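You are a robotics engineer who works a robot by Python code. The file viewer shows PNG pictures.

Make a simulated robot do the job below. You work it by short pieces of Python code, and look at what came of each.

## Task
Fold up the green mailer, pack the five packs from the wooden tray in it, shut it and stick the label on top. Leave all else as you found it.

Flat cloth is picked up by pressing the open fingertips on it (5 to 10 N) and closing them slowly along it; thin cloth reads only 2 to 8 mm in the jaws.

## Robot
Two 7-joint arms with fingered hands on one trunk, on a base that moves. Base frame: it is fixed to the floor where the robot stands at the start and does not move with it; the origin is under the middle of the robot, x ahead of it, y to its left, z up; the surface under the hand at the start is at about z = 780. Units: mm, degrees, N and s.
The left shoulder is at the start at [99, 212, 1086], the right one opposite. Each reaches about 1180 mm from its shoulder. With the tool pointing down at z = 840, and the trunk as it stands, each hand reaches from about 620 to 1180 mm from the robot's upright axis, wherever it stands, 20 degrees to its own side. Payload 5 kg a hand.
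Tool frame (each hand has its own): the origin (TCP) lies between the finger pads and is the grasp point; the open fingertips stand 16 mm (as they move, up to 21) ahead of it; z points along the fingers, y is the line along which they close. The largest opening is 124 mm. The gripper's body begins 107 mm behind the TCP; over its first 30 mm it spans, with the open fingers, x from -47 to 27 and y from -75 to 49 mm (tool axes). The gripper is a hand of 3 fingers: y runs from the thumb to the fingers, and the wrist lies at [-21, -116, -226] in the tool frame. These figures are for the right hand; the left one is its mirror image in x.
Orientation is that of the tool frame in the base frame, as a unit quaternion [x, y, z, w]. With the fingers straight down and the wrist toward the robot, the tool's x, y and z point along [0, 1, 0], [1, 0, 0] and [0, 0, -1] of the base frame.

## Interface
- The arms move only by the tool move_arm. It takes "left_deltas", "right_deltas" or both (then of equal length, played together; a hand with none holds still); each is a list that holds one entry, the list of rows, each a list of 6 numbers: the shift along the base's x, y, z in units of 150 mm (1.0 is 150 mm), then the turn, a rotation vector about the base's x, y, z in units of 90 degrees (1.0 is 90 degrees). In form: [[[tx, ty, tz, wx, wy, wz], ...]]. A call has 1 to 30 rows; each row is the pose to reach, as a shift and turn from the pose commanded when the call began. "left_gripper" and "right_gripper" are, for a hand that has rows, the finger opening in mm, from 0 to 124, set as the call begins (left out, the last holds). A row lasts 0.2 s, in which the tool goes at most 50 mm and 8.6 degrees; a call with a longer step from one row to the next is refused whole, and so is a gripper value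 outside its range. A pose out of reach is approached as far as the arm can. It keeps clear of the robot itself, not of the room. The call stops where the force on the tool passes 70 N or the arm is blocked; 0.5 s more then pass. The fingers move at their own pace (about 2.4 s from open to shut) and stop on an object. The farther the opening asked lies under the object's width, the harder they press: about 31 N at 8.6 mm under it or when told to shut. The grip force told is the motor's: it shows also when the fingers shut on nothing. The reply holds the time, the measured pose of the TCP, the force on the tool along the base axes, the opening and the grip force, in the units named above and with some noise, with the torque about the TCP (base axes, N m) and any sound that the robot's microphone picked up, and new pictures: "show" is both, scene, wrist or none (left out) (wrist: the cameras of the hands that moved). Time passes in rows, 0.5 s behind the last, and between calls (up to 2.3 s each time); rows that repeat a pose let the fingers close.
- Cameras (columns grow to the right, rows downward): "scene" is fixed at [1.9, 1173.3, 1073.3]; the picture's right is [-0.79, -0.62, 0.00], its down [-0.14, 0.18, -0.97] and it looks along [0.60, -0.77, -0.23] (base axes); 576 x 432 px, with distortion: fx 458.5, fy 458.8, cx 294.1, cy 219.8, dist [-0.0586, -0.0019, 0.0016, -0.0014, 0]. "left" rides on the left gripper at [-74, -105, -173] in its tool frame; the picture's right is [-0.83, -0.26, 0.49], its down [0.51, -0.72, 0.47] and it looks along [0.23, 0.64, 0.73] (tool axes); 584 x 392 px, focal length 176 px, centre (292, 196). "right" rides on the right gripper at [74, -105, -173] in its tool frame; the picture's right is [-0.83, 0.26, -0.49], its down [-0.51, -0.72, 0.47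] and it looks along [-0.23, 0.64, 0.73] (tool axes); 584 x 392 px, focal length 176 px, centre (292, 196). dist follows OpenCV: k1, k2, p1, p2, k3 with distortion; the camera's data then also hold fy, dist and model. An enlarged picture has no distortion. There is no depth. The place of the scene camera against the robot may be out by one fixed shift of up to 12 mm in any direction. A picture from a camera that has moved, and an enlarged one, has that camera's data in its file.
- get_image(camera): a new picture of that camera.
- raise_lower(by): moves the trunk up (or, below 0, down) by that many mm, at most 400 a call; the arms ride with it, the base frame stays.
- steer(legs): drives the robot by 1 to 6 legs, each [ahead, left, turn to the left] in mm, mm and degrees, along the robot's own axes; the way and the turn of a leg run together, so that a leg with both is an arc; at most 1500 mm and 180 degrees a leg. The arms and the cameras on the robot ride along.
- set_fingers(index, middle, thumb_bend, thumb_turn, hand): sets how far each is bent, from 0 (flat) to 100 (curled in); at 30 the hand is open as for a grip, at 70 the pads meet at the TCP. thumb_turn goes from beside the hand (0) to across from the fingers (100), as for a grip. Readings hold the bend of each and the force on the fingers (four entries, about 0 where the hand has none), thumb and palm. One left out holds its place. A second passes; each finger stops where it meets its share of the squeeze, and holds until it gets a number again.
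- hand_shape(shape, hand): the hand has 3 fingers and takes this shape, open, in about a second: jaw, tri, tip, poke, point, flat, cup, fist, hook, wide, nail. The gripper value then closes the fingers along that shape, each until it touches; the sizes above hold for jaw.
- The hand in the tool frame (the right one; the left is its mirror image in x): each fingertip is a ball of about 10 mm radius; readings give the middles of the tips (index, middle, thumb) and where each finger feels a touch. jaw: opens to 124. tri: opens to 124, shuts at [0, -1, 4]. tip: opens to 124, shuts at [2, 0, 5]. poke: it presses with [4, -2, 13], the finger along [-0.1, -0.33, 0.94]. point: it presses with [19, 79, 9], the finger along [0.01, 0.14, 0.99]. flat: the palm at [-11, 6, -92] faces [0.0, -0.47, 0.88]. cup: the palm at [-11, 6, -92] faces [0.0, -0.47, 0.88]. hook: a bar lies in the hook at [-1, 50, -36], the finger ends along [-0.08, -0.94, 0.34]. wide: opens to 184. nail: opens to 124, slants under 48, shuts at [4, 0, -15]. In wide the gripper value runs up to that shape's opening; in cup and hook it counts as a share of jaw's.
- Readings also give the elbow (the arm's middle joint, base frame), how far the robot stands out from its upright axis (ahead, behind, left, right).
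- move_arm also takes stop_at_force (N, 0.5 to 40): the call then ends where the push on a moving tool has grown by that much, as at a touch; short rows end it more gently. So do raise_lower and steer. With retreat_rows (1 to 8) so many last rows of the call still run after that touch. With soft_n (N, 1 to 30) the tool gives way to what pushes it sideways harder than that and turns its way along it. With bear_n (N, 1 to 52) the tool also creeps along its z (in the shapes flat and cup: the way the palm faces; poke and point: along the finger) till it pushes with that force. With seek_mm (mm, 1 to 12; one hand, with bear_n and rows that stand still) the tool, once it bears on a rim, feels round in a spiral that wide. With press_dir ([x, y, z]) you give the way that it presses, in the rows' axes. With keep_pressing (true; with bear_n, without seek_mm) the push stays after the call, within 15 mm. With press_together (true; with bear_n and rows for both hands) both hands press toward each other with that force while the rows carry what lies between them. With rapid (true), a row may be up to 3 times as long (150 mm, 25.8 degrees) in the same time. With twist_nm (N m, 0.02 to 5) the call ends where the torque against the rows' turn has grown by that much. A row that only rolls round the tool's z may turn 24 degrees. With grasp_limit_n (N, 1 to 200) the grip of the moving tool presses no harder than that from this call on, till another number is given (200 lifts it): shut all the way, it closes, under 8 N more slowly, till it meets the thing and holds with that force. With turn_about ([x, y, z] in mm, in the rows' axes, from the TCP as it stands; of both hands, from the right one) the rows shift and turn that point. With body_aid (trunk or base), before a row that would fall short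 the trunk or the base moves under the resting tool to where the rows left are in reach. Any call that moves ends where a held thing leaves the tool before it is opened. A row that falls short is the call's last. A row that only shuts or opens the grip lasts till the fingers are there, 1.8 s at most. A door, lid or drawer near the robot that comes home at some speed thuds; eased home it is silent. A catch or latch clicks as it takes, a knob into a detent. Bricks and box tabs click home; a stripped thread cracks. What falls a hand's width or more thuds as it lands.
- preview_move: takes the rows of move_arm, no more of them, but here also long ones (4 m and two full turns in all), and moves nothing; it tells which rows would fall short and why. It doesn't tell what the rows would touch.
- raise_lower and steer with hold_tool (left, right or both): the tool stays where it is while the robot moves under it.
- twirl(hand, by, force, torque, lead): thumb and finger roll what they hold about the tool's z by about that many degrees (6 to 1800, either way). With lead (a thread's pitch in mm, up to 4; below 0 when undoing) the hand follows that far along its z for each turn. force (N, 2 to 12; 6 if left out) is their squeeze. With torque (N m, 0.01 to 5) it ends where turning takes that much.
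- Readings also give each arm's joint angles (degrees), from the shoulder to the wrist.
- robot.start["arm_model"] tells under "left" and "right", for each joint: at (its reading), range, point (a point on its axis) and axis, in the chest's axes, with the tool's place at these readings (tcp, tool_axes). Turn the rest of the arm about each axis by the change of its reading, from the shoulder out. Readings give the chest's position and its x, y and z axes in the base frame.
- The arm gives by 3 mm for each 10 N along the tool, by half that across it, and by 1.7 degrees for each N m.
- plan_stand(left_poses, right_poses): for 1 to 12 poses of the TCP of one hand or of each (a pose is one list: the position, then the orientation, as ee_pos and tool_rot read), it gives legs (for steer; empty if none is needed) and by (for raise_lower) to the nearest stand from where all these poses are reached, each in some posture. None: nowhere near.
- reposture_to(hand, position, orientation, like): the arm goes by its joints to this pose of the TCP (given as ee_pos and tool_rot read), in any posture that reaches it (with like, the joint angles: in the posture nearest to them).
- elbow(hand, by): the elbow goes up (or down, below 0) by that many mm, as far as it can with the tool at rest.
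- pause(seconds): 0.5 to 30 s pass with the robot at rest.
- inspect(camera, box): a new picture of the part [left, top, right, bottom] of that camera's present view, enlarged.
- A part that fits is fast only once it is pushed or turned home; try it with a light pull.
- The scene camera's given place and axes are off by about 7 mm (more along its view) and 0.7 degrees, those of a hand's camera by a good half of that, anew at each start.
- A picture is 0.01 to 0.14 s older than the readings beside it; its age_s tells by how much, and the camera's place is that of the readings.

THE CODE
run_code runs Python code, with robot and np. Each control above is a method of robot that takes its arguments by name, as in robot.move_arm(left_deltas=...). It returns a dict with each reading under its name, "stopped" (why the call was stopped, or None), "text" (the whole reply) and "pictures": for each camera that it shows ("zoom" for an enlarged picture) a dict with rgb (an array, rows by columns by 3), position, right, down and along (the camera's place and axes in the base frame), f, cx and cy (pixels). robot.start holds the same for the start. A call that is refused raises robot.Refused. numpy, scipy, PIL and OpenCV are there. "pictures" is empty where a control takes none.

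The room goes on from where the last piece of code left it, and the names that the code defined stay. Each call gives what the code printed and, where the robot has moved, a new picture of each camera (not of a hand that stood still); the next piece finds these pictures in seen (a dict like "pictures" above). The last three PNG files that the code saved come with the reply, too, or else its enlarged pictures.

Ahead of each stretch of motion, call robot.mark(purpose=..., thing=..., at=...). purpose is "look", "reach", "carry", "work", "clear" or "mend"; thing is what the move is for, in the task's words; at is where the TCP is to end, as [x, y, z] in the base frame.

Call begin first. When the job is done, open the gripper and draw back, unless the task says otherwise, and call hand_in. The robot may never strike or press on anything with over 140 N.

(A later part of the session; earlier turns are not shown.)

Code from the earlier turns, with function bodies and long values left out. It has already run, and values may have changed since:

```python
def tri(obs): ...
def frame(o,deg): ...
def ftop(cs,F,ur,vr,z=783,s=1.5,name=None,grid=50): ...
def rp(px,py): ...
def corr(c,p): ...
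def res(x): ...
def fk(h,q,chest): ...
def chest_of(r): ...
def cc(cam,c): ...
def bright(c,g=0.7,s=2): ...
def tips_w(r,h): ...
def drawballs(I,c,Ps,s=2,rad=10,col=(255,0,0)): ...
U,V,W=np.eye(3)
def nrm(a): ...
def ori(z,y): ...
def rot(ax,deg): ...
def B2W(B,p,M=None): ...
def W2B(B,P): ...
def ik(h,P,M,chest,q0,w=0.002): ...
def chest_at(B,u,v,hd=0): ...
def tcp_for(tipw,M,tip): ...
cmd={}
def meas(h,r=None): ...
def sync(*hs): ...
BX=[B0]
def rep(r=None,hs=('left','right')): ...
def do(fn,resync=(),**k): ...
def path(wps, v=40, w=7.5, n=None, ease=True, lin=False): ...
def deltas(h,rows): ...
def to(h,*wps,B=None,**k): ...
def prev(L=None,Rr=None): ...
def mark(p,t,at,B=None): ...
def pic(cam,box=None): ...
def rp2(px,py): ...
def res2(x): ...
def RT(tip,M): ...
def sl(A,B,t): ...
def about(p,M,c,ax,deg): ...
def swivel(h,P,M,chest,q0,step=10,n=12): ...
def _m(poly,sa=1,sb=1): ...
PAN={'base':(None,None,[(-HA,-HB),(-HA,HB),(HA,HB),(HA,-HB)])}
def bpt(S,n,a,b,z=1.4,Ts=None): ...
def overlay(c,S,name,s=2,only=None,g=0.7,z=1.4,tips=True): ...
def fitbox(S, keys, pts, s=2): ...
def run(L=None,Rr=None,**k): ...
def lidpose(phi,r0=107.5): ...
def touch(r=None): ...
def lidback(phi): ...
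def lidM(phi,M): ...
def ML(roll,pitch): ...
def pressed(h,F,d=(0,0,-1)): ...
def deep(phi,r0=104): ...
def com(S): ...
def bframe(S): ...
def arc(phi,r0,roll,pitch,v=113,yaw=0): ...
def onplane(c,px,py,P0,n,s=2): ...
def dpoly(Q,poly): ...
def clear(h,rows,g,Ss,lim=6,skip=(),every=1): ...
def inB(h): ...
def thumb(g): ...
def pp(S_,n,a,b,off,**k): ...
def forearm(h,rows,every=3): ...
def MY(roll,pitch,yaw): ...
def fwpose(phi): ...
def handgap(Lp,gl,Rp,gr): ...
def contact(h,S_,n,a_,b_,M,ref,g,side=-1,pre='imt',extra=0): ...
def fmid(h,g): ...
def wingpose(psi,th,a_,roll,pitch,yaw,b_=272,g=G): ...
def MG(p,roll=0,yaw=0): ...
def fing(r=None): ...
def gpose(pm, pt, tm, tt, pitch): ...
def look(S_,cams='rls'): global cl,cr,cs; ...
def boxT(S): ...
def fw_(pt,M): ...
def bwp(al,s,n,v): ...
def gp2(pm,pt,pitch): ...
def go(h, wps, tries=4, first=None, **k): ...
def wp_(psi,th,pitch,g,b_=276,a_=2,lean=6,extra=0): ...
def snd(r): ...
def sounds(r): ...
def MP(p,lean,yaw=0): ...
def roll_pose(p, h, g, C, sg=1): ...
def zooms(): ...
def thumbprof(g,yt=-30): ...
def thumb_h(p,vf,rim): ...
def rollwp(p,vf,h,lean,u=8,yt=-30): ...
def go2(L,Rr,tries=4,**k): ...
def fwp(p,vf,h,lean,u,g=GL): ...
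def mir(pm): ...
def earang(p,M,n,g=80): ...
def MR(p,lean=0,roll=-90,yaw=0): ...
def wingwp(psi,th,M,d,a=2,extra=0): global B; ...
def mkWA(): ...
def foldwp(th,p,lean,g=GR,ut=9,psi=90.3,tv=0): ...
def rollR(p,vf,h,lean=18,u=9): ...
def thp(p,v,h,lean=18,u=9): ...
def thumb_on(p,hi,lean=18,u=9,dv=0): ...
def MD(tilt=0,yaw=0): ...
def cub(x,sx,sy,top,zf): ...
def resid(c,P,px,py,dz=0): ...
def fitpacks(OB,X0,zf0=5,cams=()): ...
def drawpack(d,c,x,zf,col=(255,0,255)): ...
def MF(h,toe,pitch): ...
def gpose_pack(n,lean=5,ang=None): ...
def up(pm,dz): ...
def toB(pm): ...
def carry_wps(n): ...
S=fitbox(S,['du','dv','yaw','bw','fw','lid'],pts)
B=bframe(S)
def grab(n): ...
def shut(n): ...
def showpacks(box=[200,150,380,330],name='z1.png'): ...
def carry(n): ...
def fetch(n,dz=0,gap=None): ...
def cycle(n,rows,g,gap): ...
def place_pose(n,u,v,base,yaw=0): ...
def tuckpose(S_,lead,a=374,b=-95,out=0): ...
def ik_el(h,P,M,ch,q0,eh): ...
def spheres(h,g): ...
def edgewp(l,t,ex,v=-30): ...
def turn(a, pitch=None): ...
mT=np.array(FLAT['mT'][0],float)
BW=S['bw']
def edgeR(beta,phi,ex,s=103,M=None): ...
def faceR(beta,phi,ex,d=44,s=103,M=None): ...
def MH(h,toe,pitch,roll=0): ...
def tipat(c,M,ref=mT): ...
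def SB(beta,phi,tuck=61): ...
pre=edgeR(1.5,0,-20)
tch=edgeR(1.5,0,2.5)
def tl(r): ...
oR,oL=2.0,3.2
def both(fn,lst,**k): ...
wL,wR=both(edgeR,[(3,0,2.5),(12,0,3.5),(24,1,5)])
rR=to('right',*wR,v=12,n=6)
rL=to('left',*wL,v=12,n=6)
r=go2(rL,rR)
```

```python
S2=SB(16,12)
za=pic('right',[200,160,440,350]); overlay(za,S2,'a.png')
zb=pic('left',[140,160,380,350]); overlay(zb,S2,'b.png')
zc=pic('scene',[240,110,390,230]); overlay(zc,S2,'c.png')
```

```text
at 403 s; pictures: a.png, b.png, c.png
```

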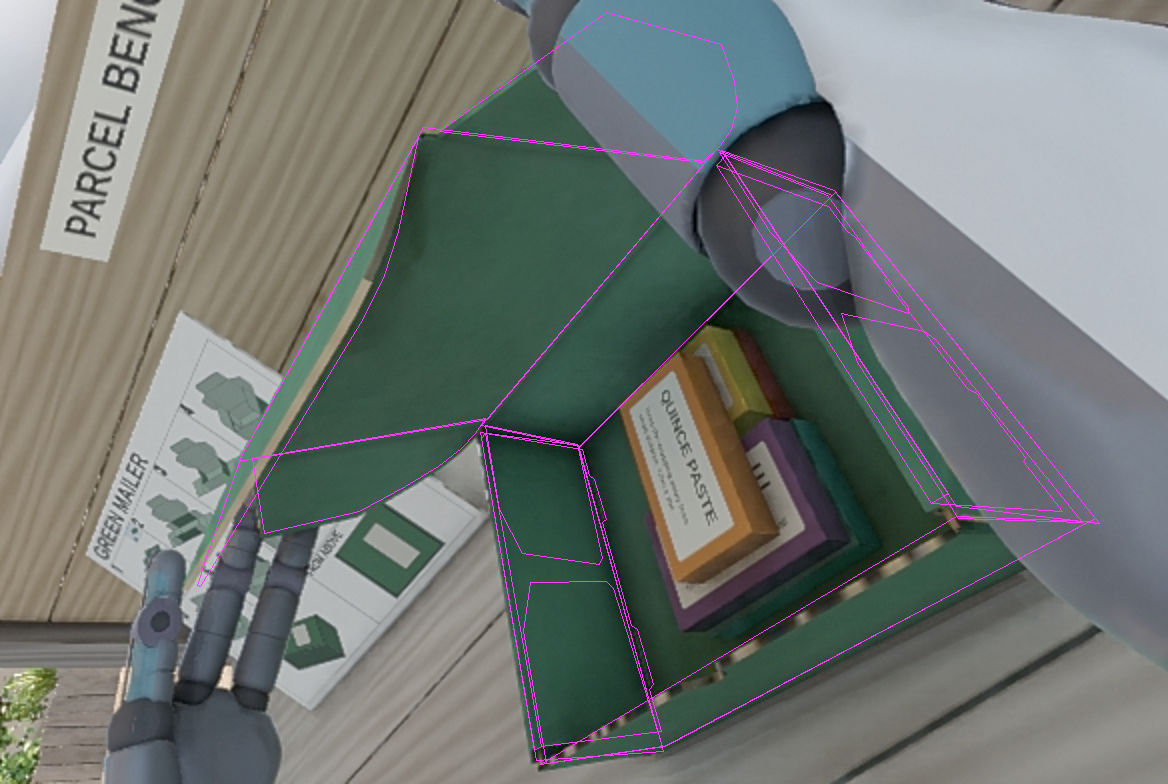

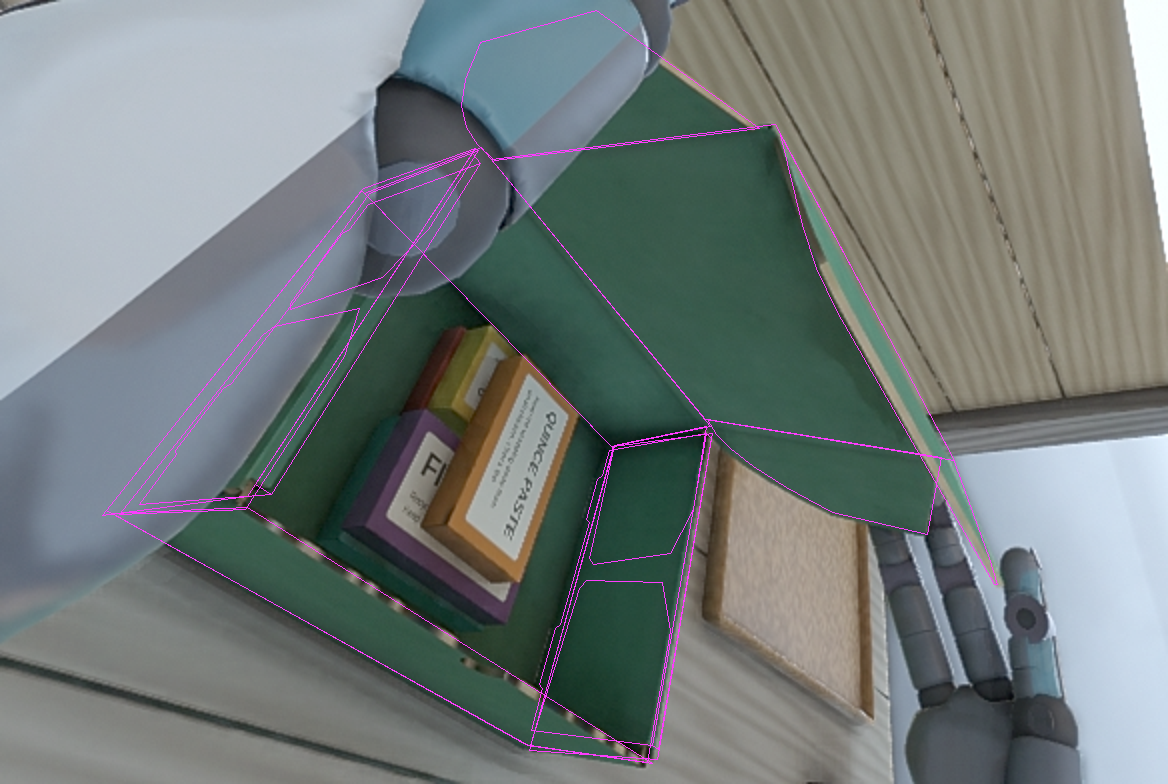

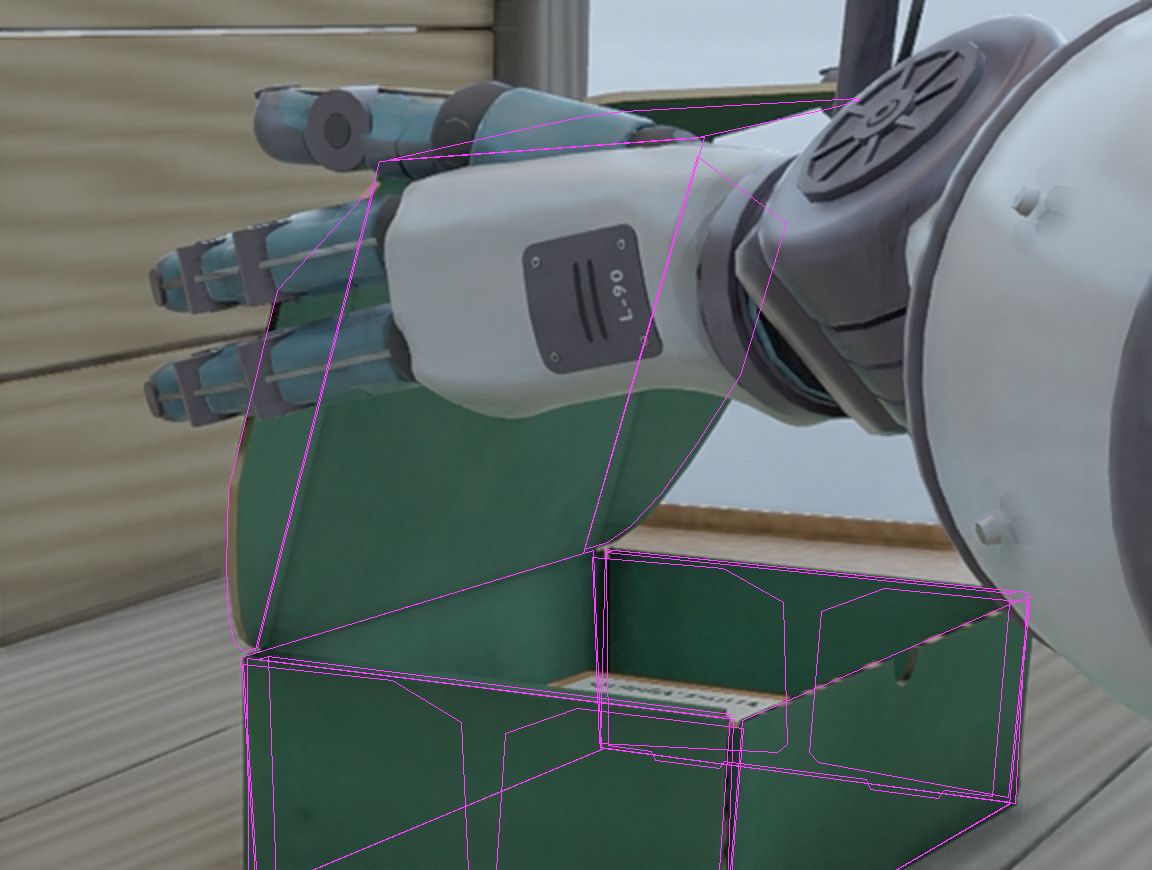

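```python
wL1,wR1=both(edgeR,[(11,22,4.5),(4,35,3.5),(-1,50,2.5),(-2,66,2)])
wL2,wR2=both(faceR,[(-2,82,1.0,43),(0,93,1.0,41)])
wL3,wR3=both(faceR,[(15,94,1.5,41),(30,94,1.5,41),(45,93,1.5,41),(56,92,1,41)])
rR=to('right',*(wR1+wR2),v=11,n=9); rL=to('left',*(wL1+wL2),v=11,n=9)
forearm('right',rR+[B2W(B,*x) for x in wR3],every=2); forearm('left',rL+[B2W(B,*x) for x in wL3],every=4)
for x in wR1+wR2+wR3: print((x[0]+x[1]@mT).round(1))
```

```text
forearm 0 63 0.0 [74, 56, -40, 132, 22, -42, 151] [-303, -595, 91]
  forearm 2 65 0.0 [76, 54, -40, 133, 22, -44, 151] [-291, -585, 86]
  forearm 4 67 0.0 [76, 52, -41, 134, 21, -47, 152] [-283, -576, 78]
  forearm 6 70 0.0 [77, 50, -41, 135, 20, -49, 152] [-272, -564, 71]
  forearm 8 73 0.0 [77, 49, -42, 135, 19, -51, 152] [-265, -555, 64]
  forearm 10 75 0.0 [70, 50, -42, 140, 11, -51, 154] [-300, -561, 40]
  forearm 12 67 0.0 [62, 50, -42, 141, 4, -48, 156] [-337, -563, 19]
  forearm 0 139 0.0 [96, 70, -64, 124, 32, -18, 153] [-325, 649, 214]
  forearm 4 140 0.0 [94, 68, -62, 127, 29, -22, 156] [-314, 643, 204]
  forearm 8 137 0.0 [93, 66, -61, 130, 26, -26, 158] [-301, 634, 192]
  forearm 12 103 0.0 [73, 69, -52, 136, 7, -25, 167] [-363, 647, 153]
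[  69.8 -175.2  172.1]
[  68.  -169.   175.7]
[  63.4 -158.1  179.5]
[  54.7 -142.5  180.8]
[  51.6 -130.8  183.9]
[  48.  -122.7  182.5]
[  22.6 -121.5  168.3]
[   1.9 -121.5  148. ]
[ -12.7 -122.2  123.1]
[ -19.1 -123.5  102.9]
at 403 s; pictures: none, as the robot has not moved
```

```python
mark('work','dust flaps of the green mailer',wR2[-1][0])
r=go2(rL,rR); tl(r); print(sounds(r))
S2=SB(0,93)
za=pic('right',[200,130,440,350]); overlay(za,S2,'a.png')
zb=pic('left',[140,130,380,350]); overlay(zb,S2,'b.png')
zc=pic('scene',[240,110,390,230]); overlay(zc,S2,'c.png')
```

```text
t 405.4 stopped None []
  left tcp [-57.44  61.12 234.7 ] err [-0.41  1.67 -0.95] 0.6 F [-0.38  2.09 -1.7 ] gap 118.9 grip 0.1 ff [0.1, 3.2, 0.0, 0.1, 0.0, 0.0]
    tips [[41.3, 129.5, 215.1], [47.9, 124.5, 182.2], [-2.2, 144.0, 263.1]] q [87.6, 64.1, -53.9, 129.6, 29.7, -28.3, 152.3] elb [-523.  567.  170.]
  right tcp [-55.77 -63.9  235.  ] err [ 1.31 -3.25 -0.65] 0.6 F [-0.32 -3.29 -0.9 ] gap 118.8 grip 0.1 ff [0.0, 3.2, 0.0, 0.0, 0.0, 0.1]
    tips [[44.2, -131.9, 215.2], [49.6, -128.2, 181.4], [-0.2, -147.0, 261.7]] q [76.8, 48.7, -41.8, 135.1, 18.9, -51.3, 151.7] elb [-395. -610.   65.]
['left_bend: [0.0, 0.0, 70.0, 0.0]', 'left_touch: [-, [16.7, 128.9, -17.0], -]', 'right_bend: [0.0, 0.0, 70.0, 0.0]', 'right_touch: [-, [-15.9, 128.9, -17.1], -]']
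["left joints allow a turn about the tool's z of: [360.0, -140.0]", "right joints allow a turn about the tool's z of: [70.0, -360.0]"]
at 406 s; pictures: scene, right, left, a.png, b.png, c.png
```

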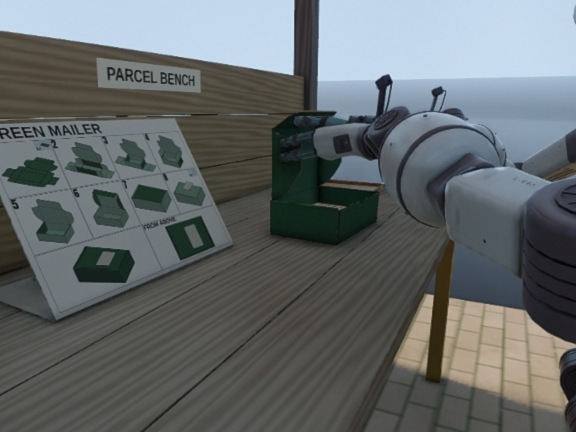

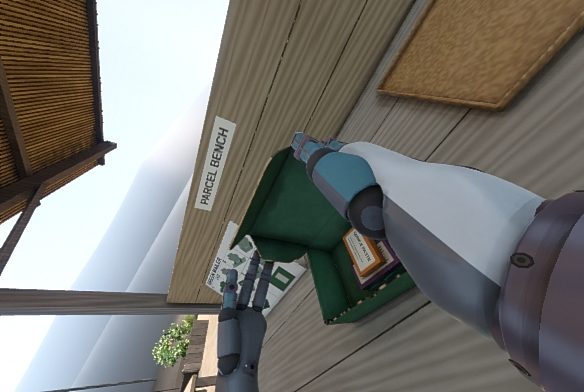

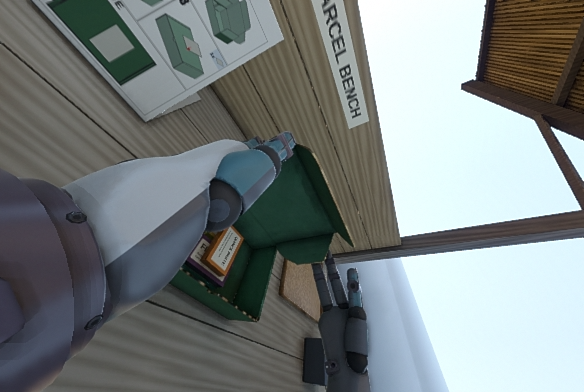

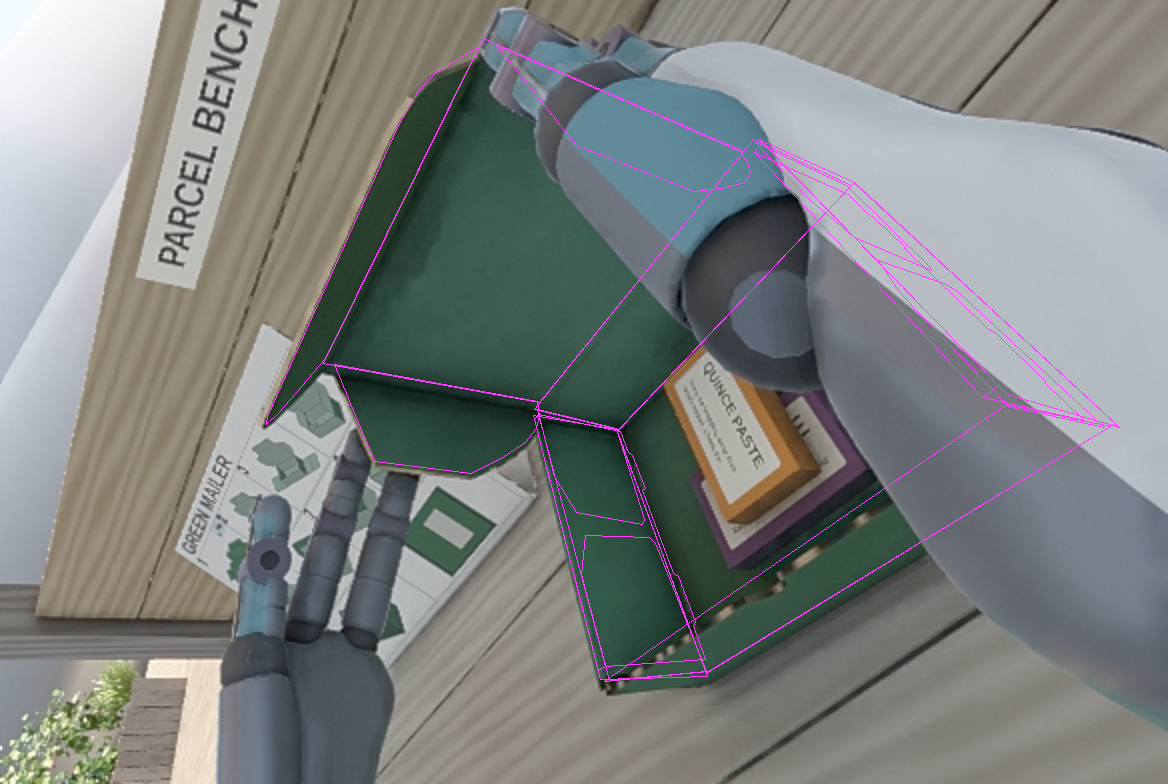

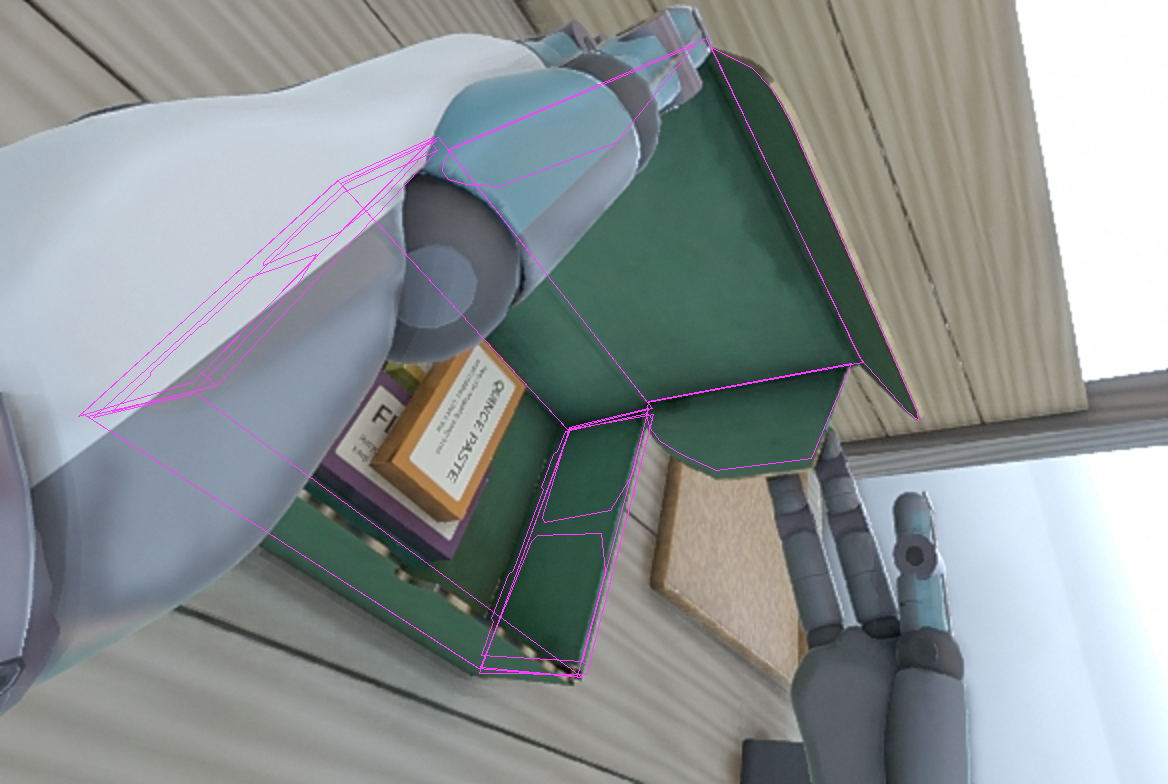

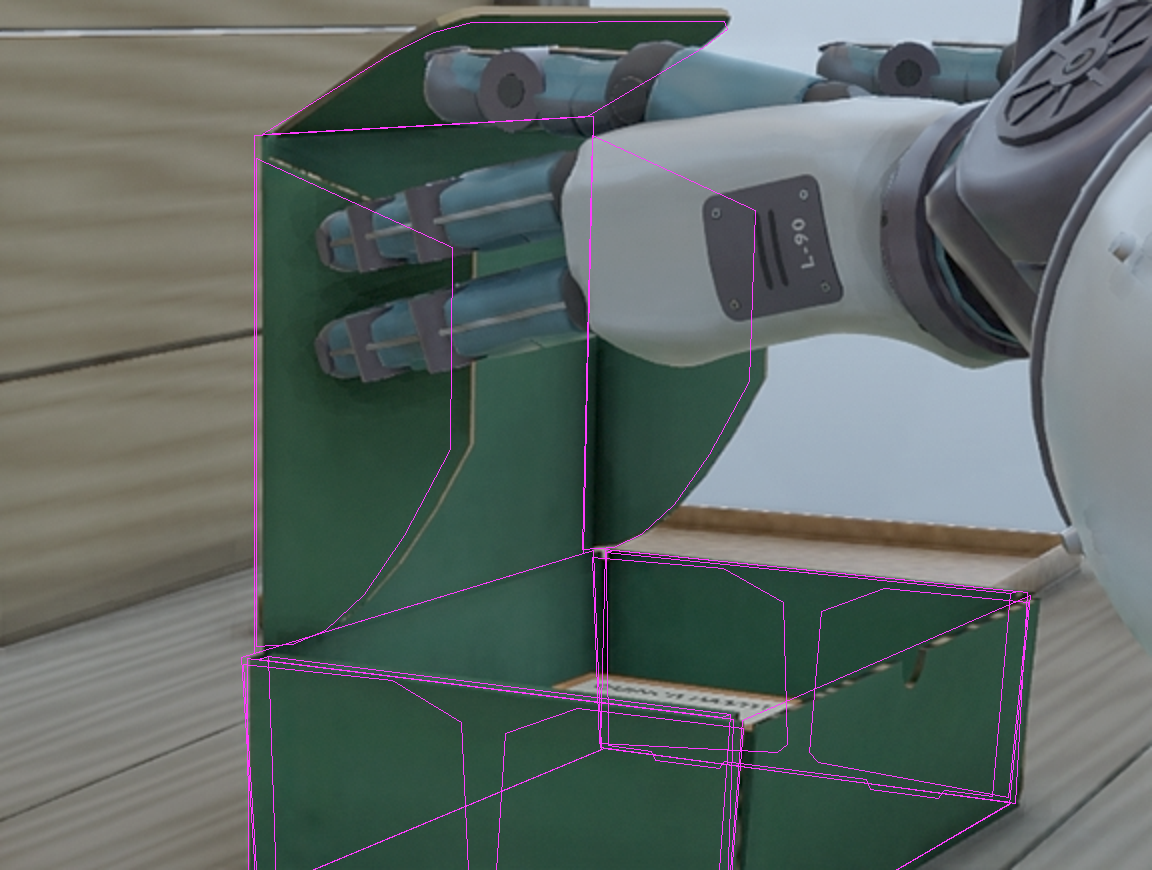

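```python
print(PAN['oL'],PAN['sL'],PAN['iL'])
za=pic('right',[200,130,440,350]); zb=pic('left',[140,130,380,350]); zc=pic('scene',[240,110,390,250])
for z,n in ((za,'a.png'),(zb,'b.png'),(zc,'c.png')): bright(z,0.6,2).save(n)
```

```text
('base', ((0, 127.8), (1, 0)), [(-85.4, 127.8), (-85.4, 206.5), (85.4, 206.5), (85.4, 127.8)]) ('oL', ((0, 206.5), (1, 0)), [(-81.5, 206.5), (-81.5, 213), (81.5, 213), (81.5, 206.5)]) ('sL', ((0, 213), (1, 0)), [(-81.5, 213), (-78.5, 288.7), (-60, 288.7), (-58, 292), (-31, 292), (-29, 288.7), (29, 288.7), (31, 292), (58, 292), (60, 288.7), (78.5, 288.7), (81.5, 213)])
at 406 s; pictures: a.png, b.png, c.png
```

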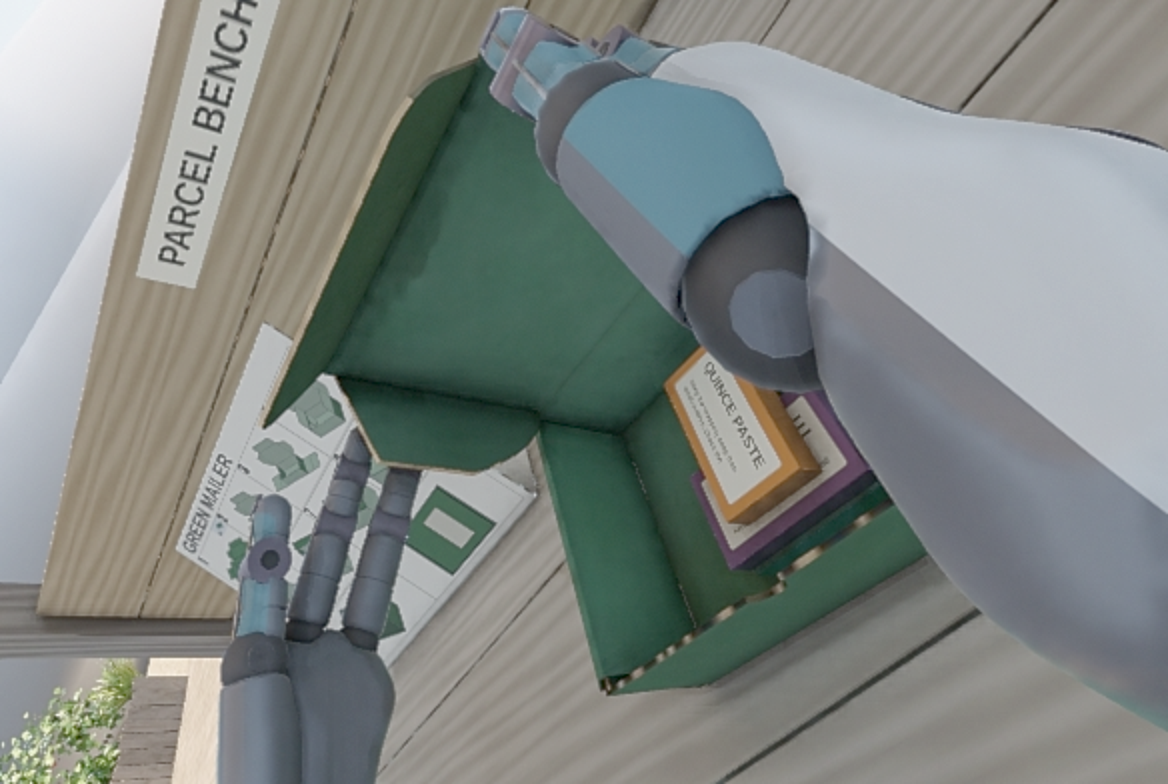

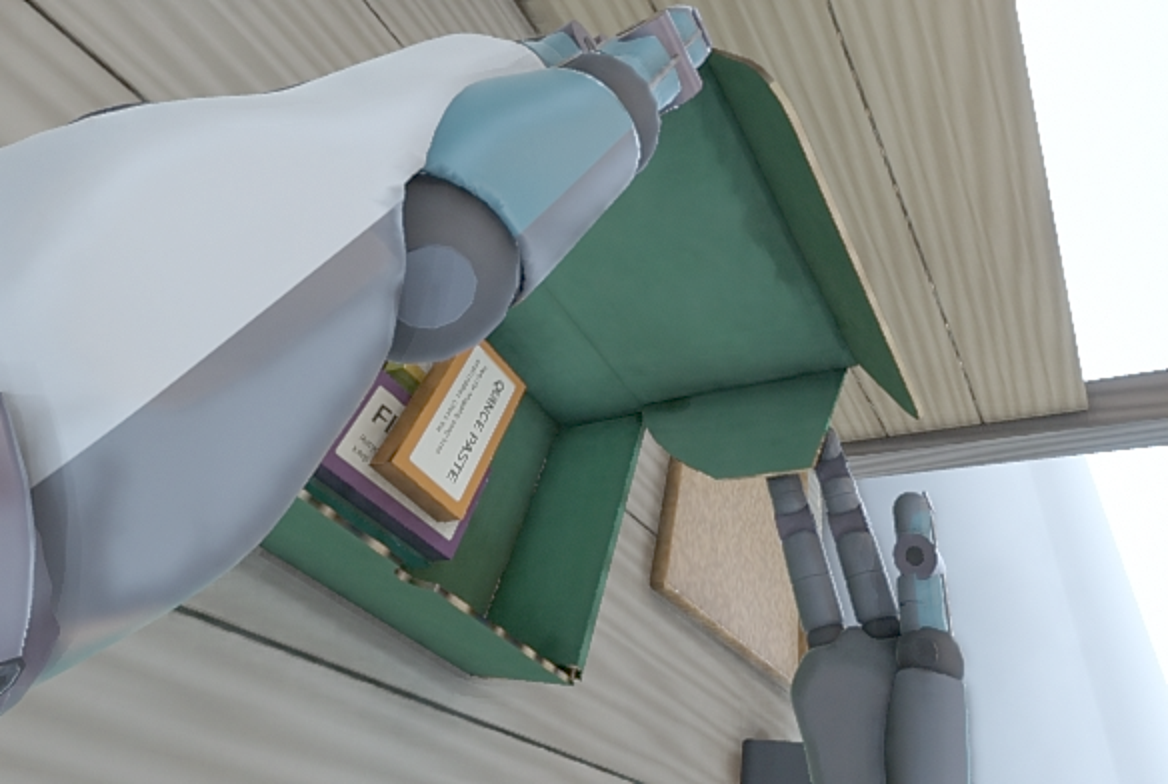

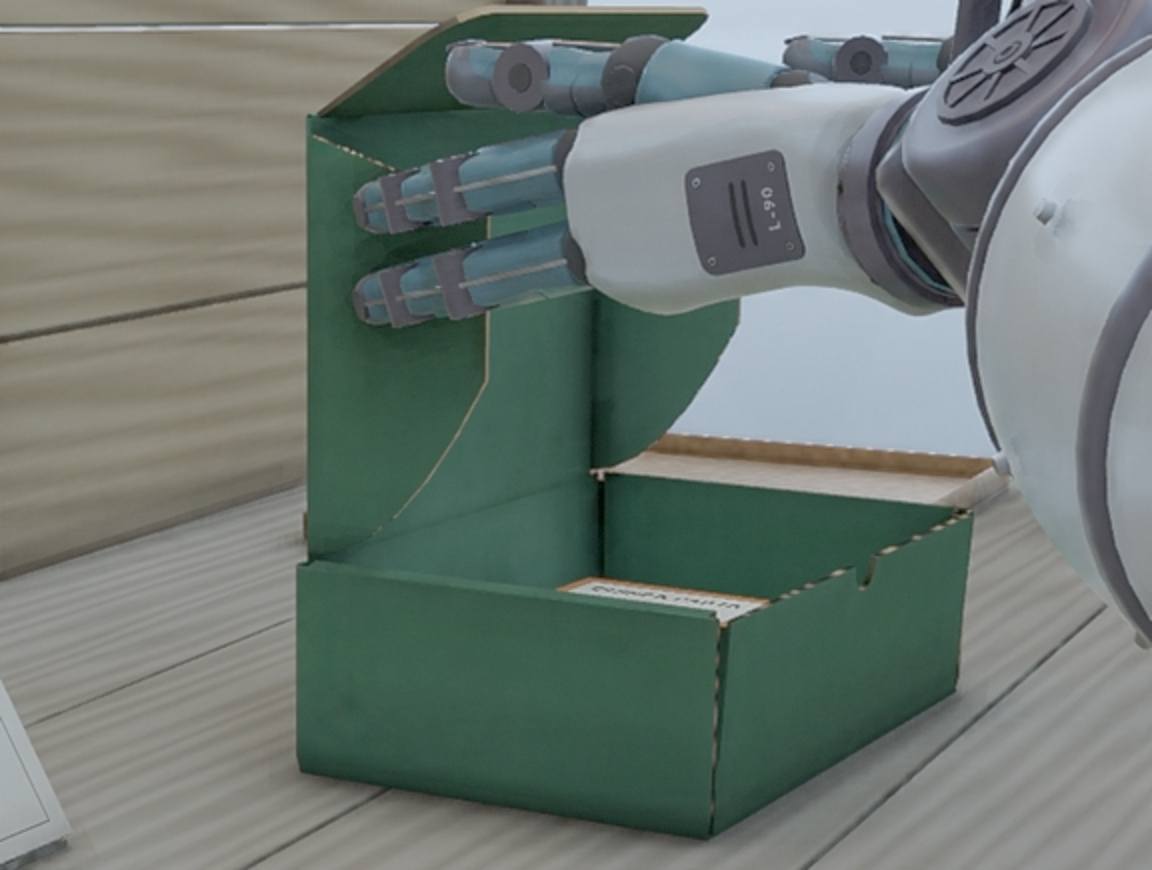

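```python
pts=[(za,'dL',295.3,185.6,377,462),(za,'dL',233.2,185.6,476,473),(za,'dL',320,116.5,336,376),(za,'oL',-85.4,206.5,603,691),(za,'base',-83.7,127.8,708,686),(za,'oL',85.4,206.5,539,424),
(zb,'dR',295.3,-185.6,811,468),(zb,'dR',233.2,-185.6,716,478),(zb,'dR',320,-116.5,847,368),(zb,'oR',-85.4,-206.5,580,677),(zb,'base',-83.7,-127.8,476,677),(zb,'oR',85.4,-206.5,642,414),
(zc,'dL',233.2,185.6,487,380),(zc,'dR',233.2,-185.6,739,322),(zc,'lid',327,117.4,311,118),(zc,'oL',85.4,206.5,298,566),(zc,'oL',-85.4,206.5,716,620),(zc,'base',85.4,127.8,300,768),(zc,'base',-83.7,127.8,710,836),(zc,'base',-83.7,-127.8,956,688),(zc,'fw',-162,125.5,727,626),(zc,'fw',-162,-125.5,970,514)]
S3=fitbox(SB(0,92),['du','dv','yaw','lid','dL','dR','fw','bw'],pts)
print(S['du'],S['dv'],S['yaw'])
overlay(za,S3,'a.png');overlay(zb,S3,'b.png');overlay(zc,S3,'c.png')
```

```text
{'du': np.float64(170.6), 'dv': np.float64(26.4), 'yaw': np.float64(-4.1), 'lid': np.float64(2.0), 'dL': np.float64(102.0), 'dR': np.float64(89.7), 'fw': np.float64(87.8), 'bw': np.float64(87.6)} res mm [ 0.9 -0.1 -0.1  0.9 -2.8 -0.2 -1.6  0.3 -0.7 -1.3 -5.4 -0.3  0.9 -0.7  0.1  0.8  1.8 -1.6  1.   2.3 -1.1 -1.5  6.   1.3  1.5  1.2 -0.5  2.1 -0.6
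 -0.4  1.   0.8  1.9  0.2  0.3  1.4 -0.2  1.2 -0.2  1.5  0.2 -1.7  0.2 -0.7]
174.71332250082767 22.585998245424918 -4.463755494984812
at 406 s; pictures: a.png, b.png, c.png
```

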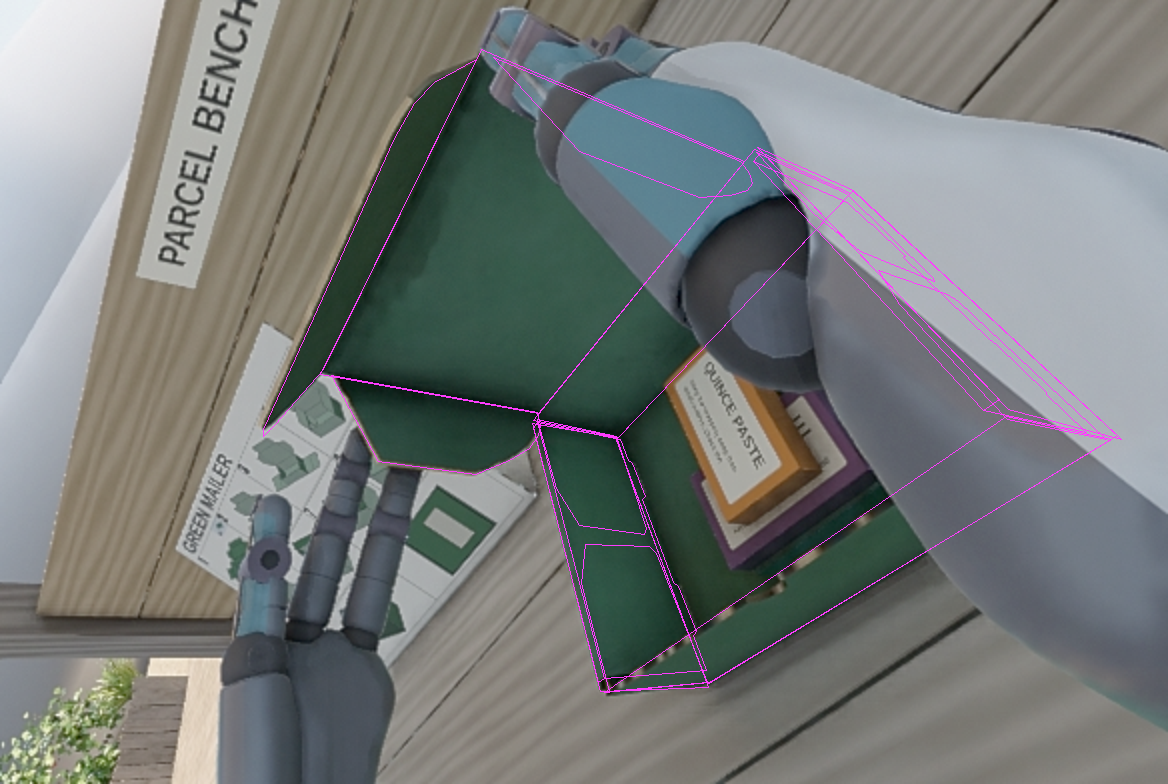

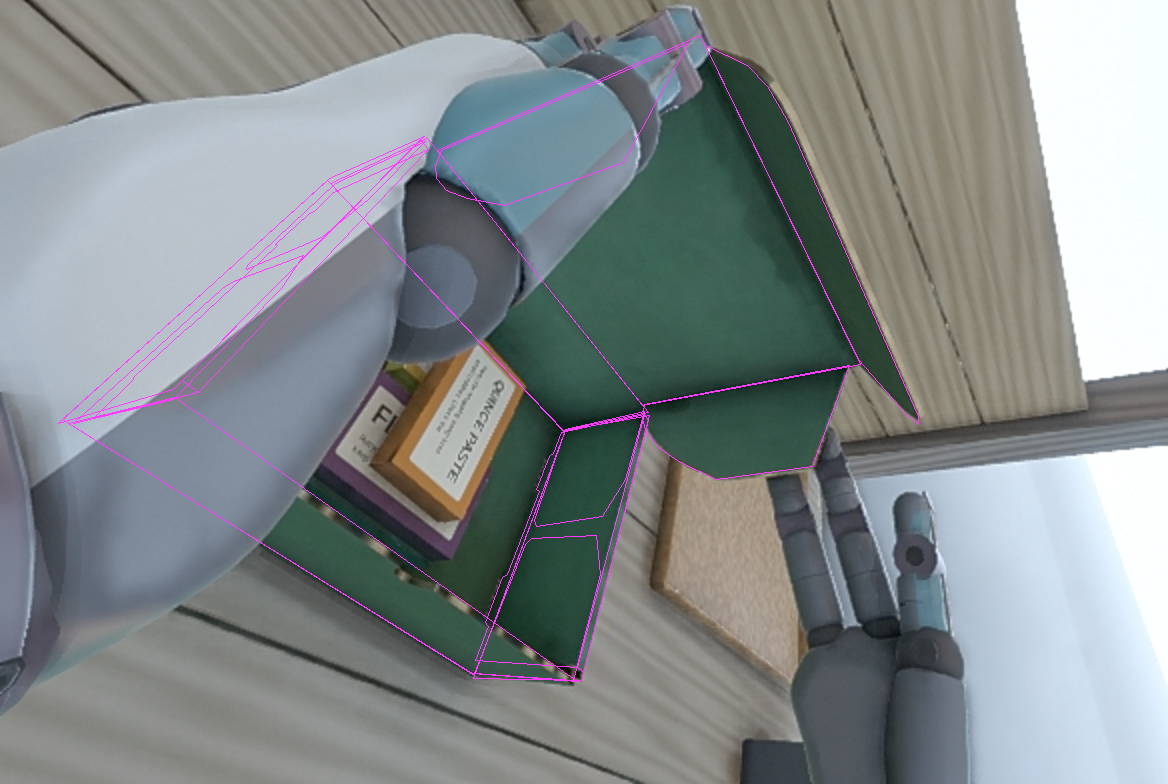

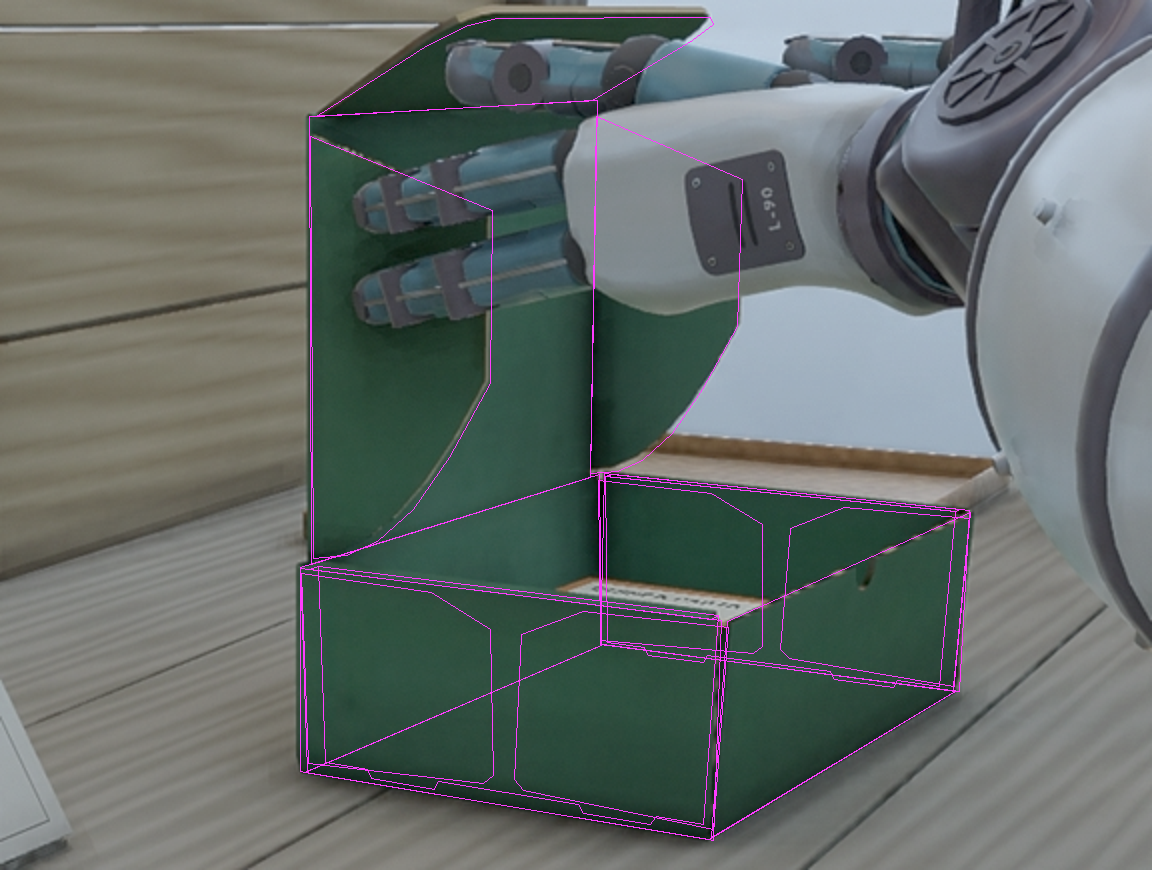

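```python
S=dict(S,du=170.8,dv=26.0,yaw=-4.2,bw=87.0,fw=87.6); BW=S['bw']
B=bframe(S); BX[0]=B
hgL=W2B(B,bpt(SB(0,90),'lid',162,0)); print(hgL)
cur={h:(W2B(B,cmd[h][0]),B[1].T@cmd[h][1]) for h in ('left','right')}
mTs={'right':mT,'left':mT*[-1,1,1]}
tip0={h:cur[h][0]+cur[h][1]@mTs[h] for h in cur}; print(tip0)
def swing(h,a,dv):
    t=hgL+rot(V,-a)@(tip0[h]-hgL); t[1]=tip0[h][1]+dv
    return (t-cur[h][1]@mTs[h],cur[h][1])
As=[4,15,30,45,56]
wR=[swing('right',a,d) for a,d in zip(As,[4,5,5,4.5,4])]; wL=[swing('left',a,d) for a,d in zip(As,[0,.5,1,1.5,2])]
rR=to('right',*wR,v=14,n=9); rL=to('left',*wL,v=14,n=9)
clear('right',[B2W(B,*x) for x in wR],-1,[SB(a,93) for a in As],lim=14); clear('left',[B2W(B,*x) for x in wL],-1,[SB(a,97) for a in As],lim=14)
forearm('right',rR,every=4); prev(rL,rR)
```

```text
[87.8   0.   79.59]
{'left': array([ 52.74, 118.2 , 182.5 ]), 'right': array([  51.55, -126.08,  182.5 ])}
0 [106. -29. 233.] dR:mT-4o
1 [ 88. -27. 223.] dR:mT-5o
2 [ 67. -25. 204.] lid:iT+14i dR:mT-5o
3 [ 51. -24. 180.] lid:iT+8i dR:mT-4o
4 [ 44. -24. 160.] lid:iT+4i dR:mT-4o
0 [115.  87. 233.] dL:mT-5o
1 [ 97.  89. 223.] dL:mT-5o
2 [ 76.  91. 204.] lid:iT+12i dL:mT-4o
3 [ 60.  92. 181.] lid:iT+5i dL:mT-4o
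4 [ 53.  93. 161.] lid:iT+2i dL:mT-3o
  forearm 0 75 0.0 [76, 48, -42, 136, 18, -51, 152] [-266, -552, 60]
  forearm 4 74 0.0 [70, 49, -42, 141, 11, -52, 154] [-298, -557, 38]
  forearm 8 68 0.0 [63, 49, -42, 142, 4, -49, 155] [-333, -559, 17]
every row is in reach
left fingertips at the last pose, as now bent (base frame): [[587.0, 385.0, 922.0], [593.0, 379.0, 889.0], [540.0, 393.0, 969.0]]
right fingertips at the last pose, as now bent (base frame): [[627.0, 134.0, 921.0], [632.0, 141.0, 888.0], [586.0, 112.0, 968.0]]
at 406 s; pictures: scene
```

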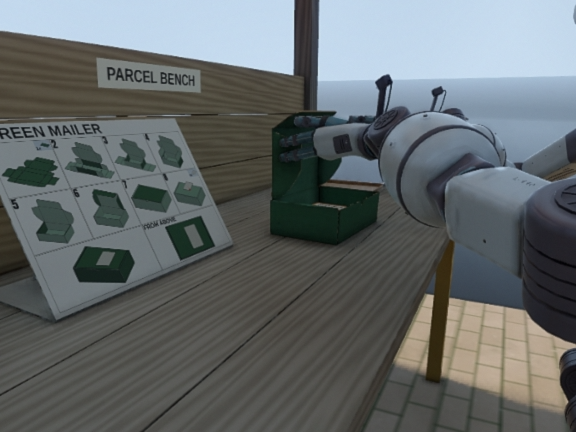

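```python
mark('work','lid of the green mailer',wR[-1][0])
r=go2(rL,rR); tl(r); print(sounds(r))
S2=SB(56,92)
za=pic('right',[200,110,460,350]); overlay(za,S2,'a.png')
zb=pic('left',[120,110,380,350]); overlay(zb,S2,'b.png')
zc=pic('scene',[250,130,400,250]); overlay(zc,S2,'c.png')
```

```text
t 408.1 stopped None []
  left tcp [-124.24   60.11  161.3 ] err [-1.79  1.52  0.08] 0.2 F [-1.38  0.23  0.4 ] gap 118.9 grip 0.1 ff [0.0, 0.0, 0.0, 0.1, 0.0, 0.0]
    tips [[-24.3, 126.7, 141.7], [-18.0, 122.0, 108.3], [-67.8, 142.1, 189.6]] q [60.8, 64.3, -37.4, 136.3, 19.9, -26.1, 150.7] elb [-598.  568.  105.]
  right tcp [-121.28  -59.64  161.3 ] err [ 1.27 -0.14  1.06] 0.6 F [-0.3   0.66 -0.4 ] gap 118.8 grip 0.0 ff [0.0, 0.0, 0.0, 0.0, 0.0, 0.0]
    tips [[-20.7, -126.7, 141.6], [-15.1, -122.3, 107.9], [-65.0, -142.4, 187.9]] q [58.3, 46.0, -36.7, 141.4, 8.1, -49.3, 148.6] elb [-475. -604.  -10.]
['left_bend: [0.0, 0.0, 70.0, 0.0]', 'right_bend: [0.0, 0.0, 70.0, 0.0]']
["left joints allow a turn about the tool's z of: [360.0, -150.0]", "right joints allow a turn about the tool's z of: [90.0, -360.0]"]
at 408 s; pictures: scene, right, left, a.png, b.png, c.png
```

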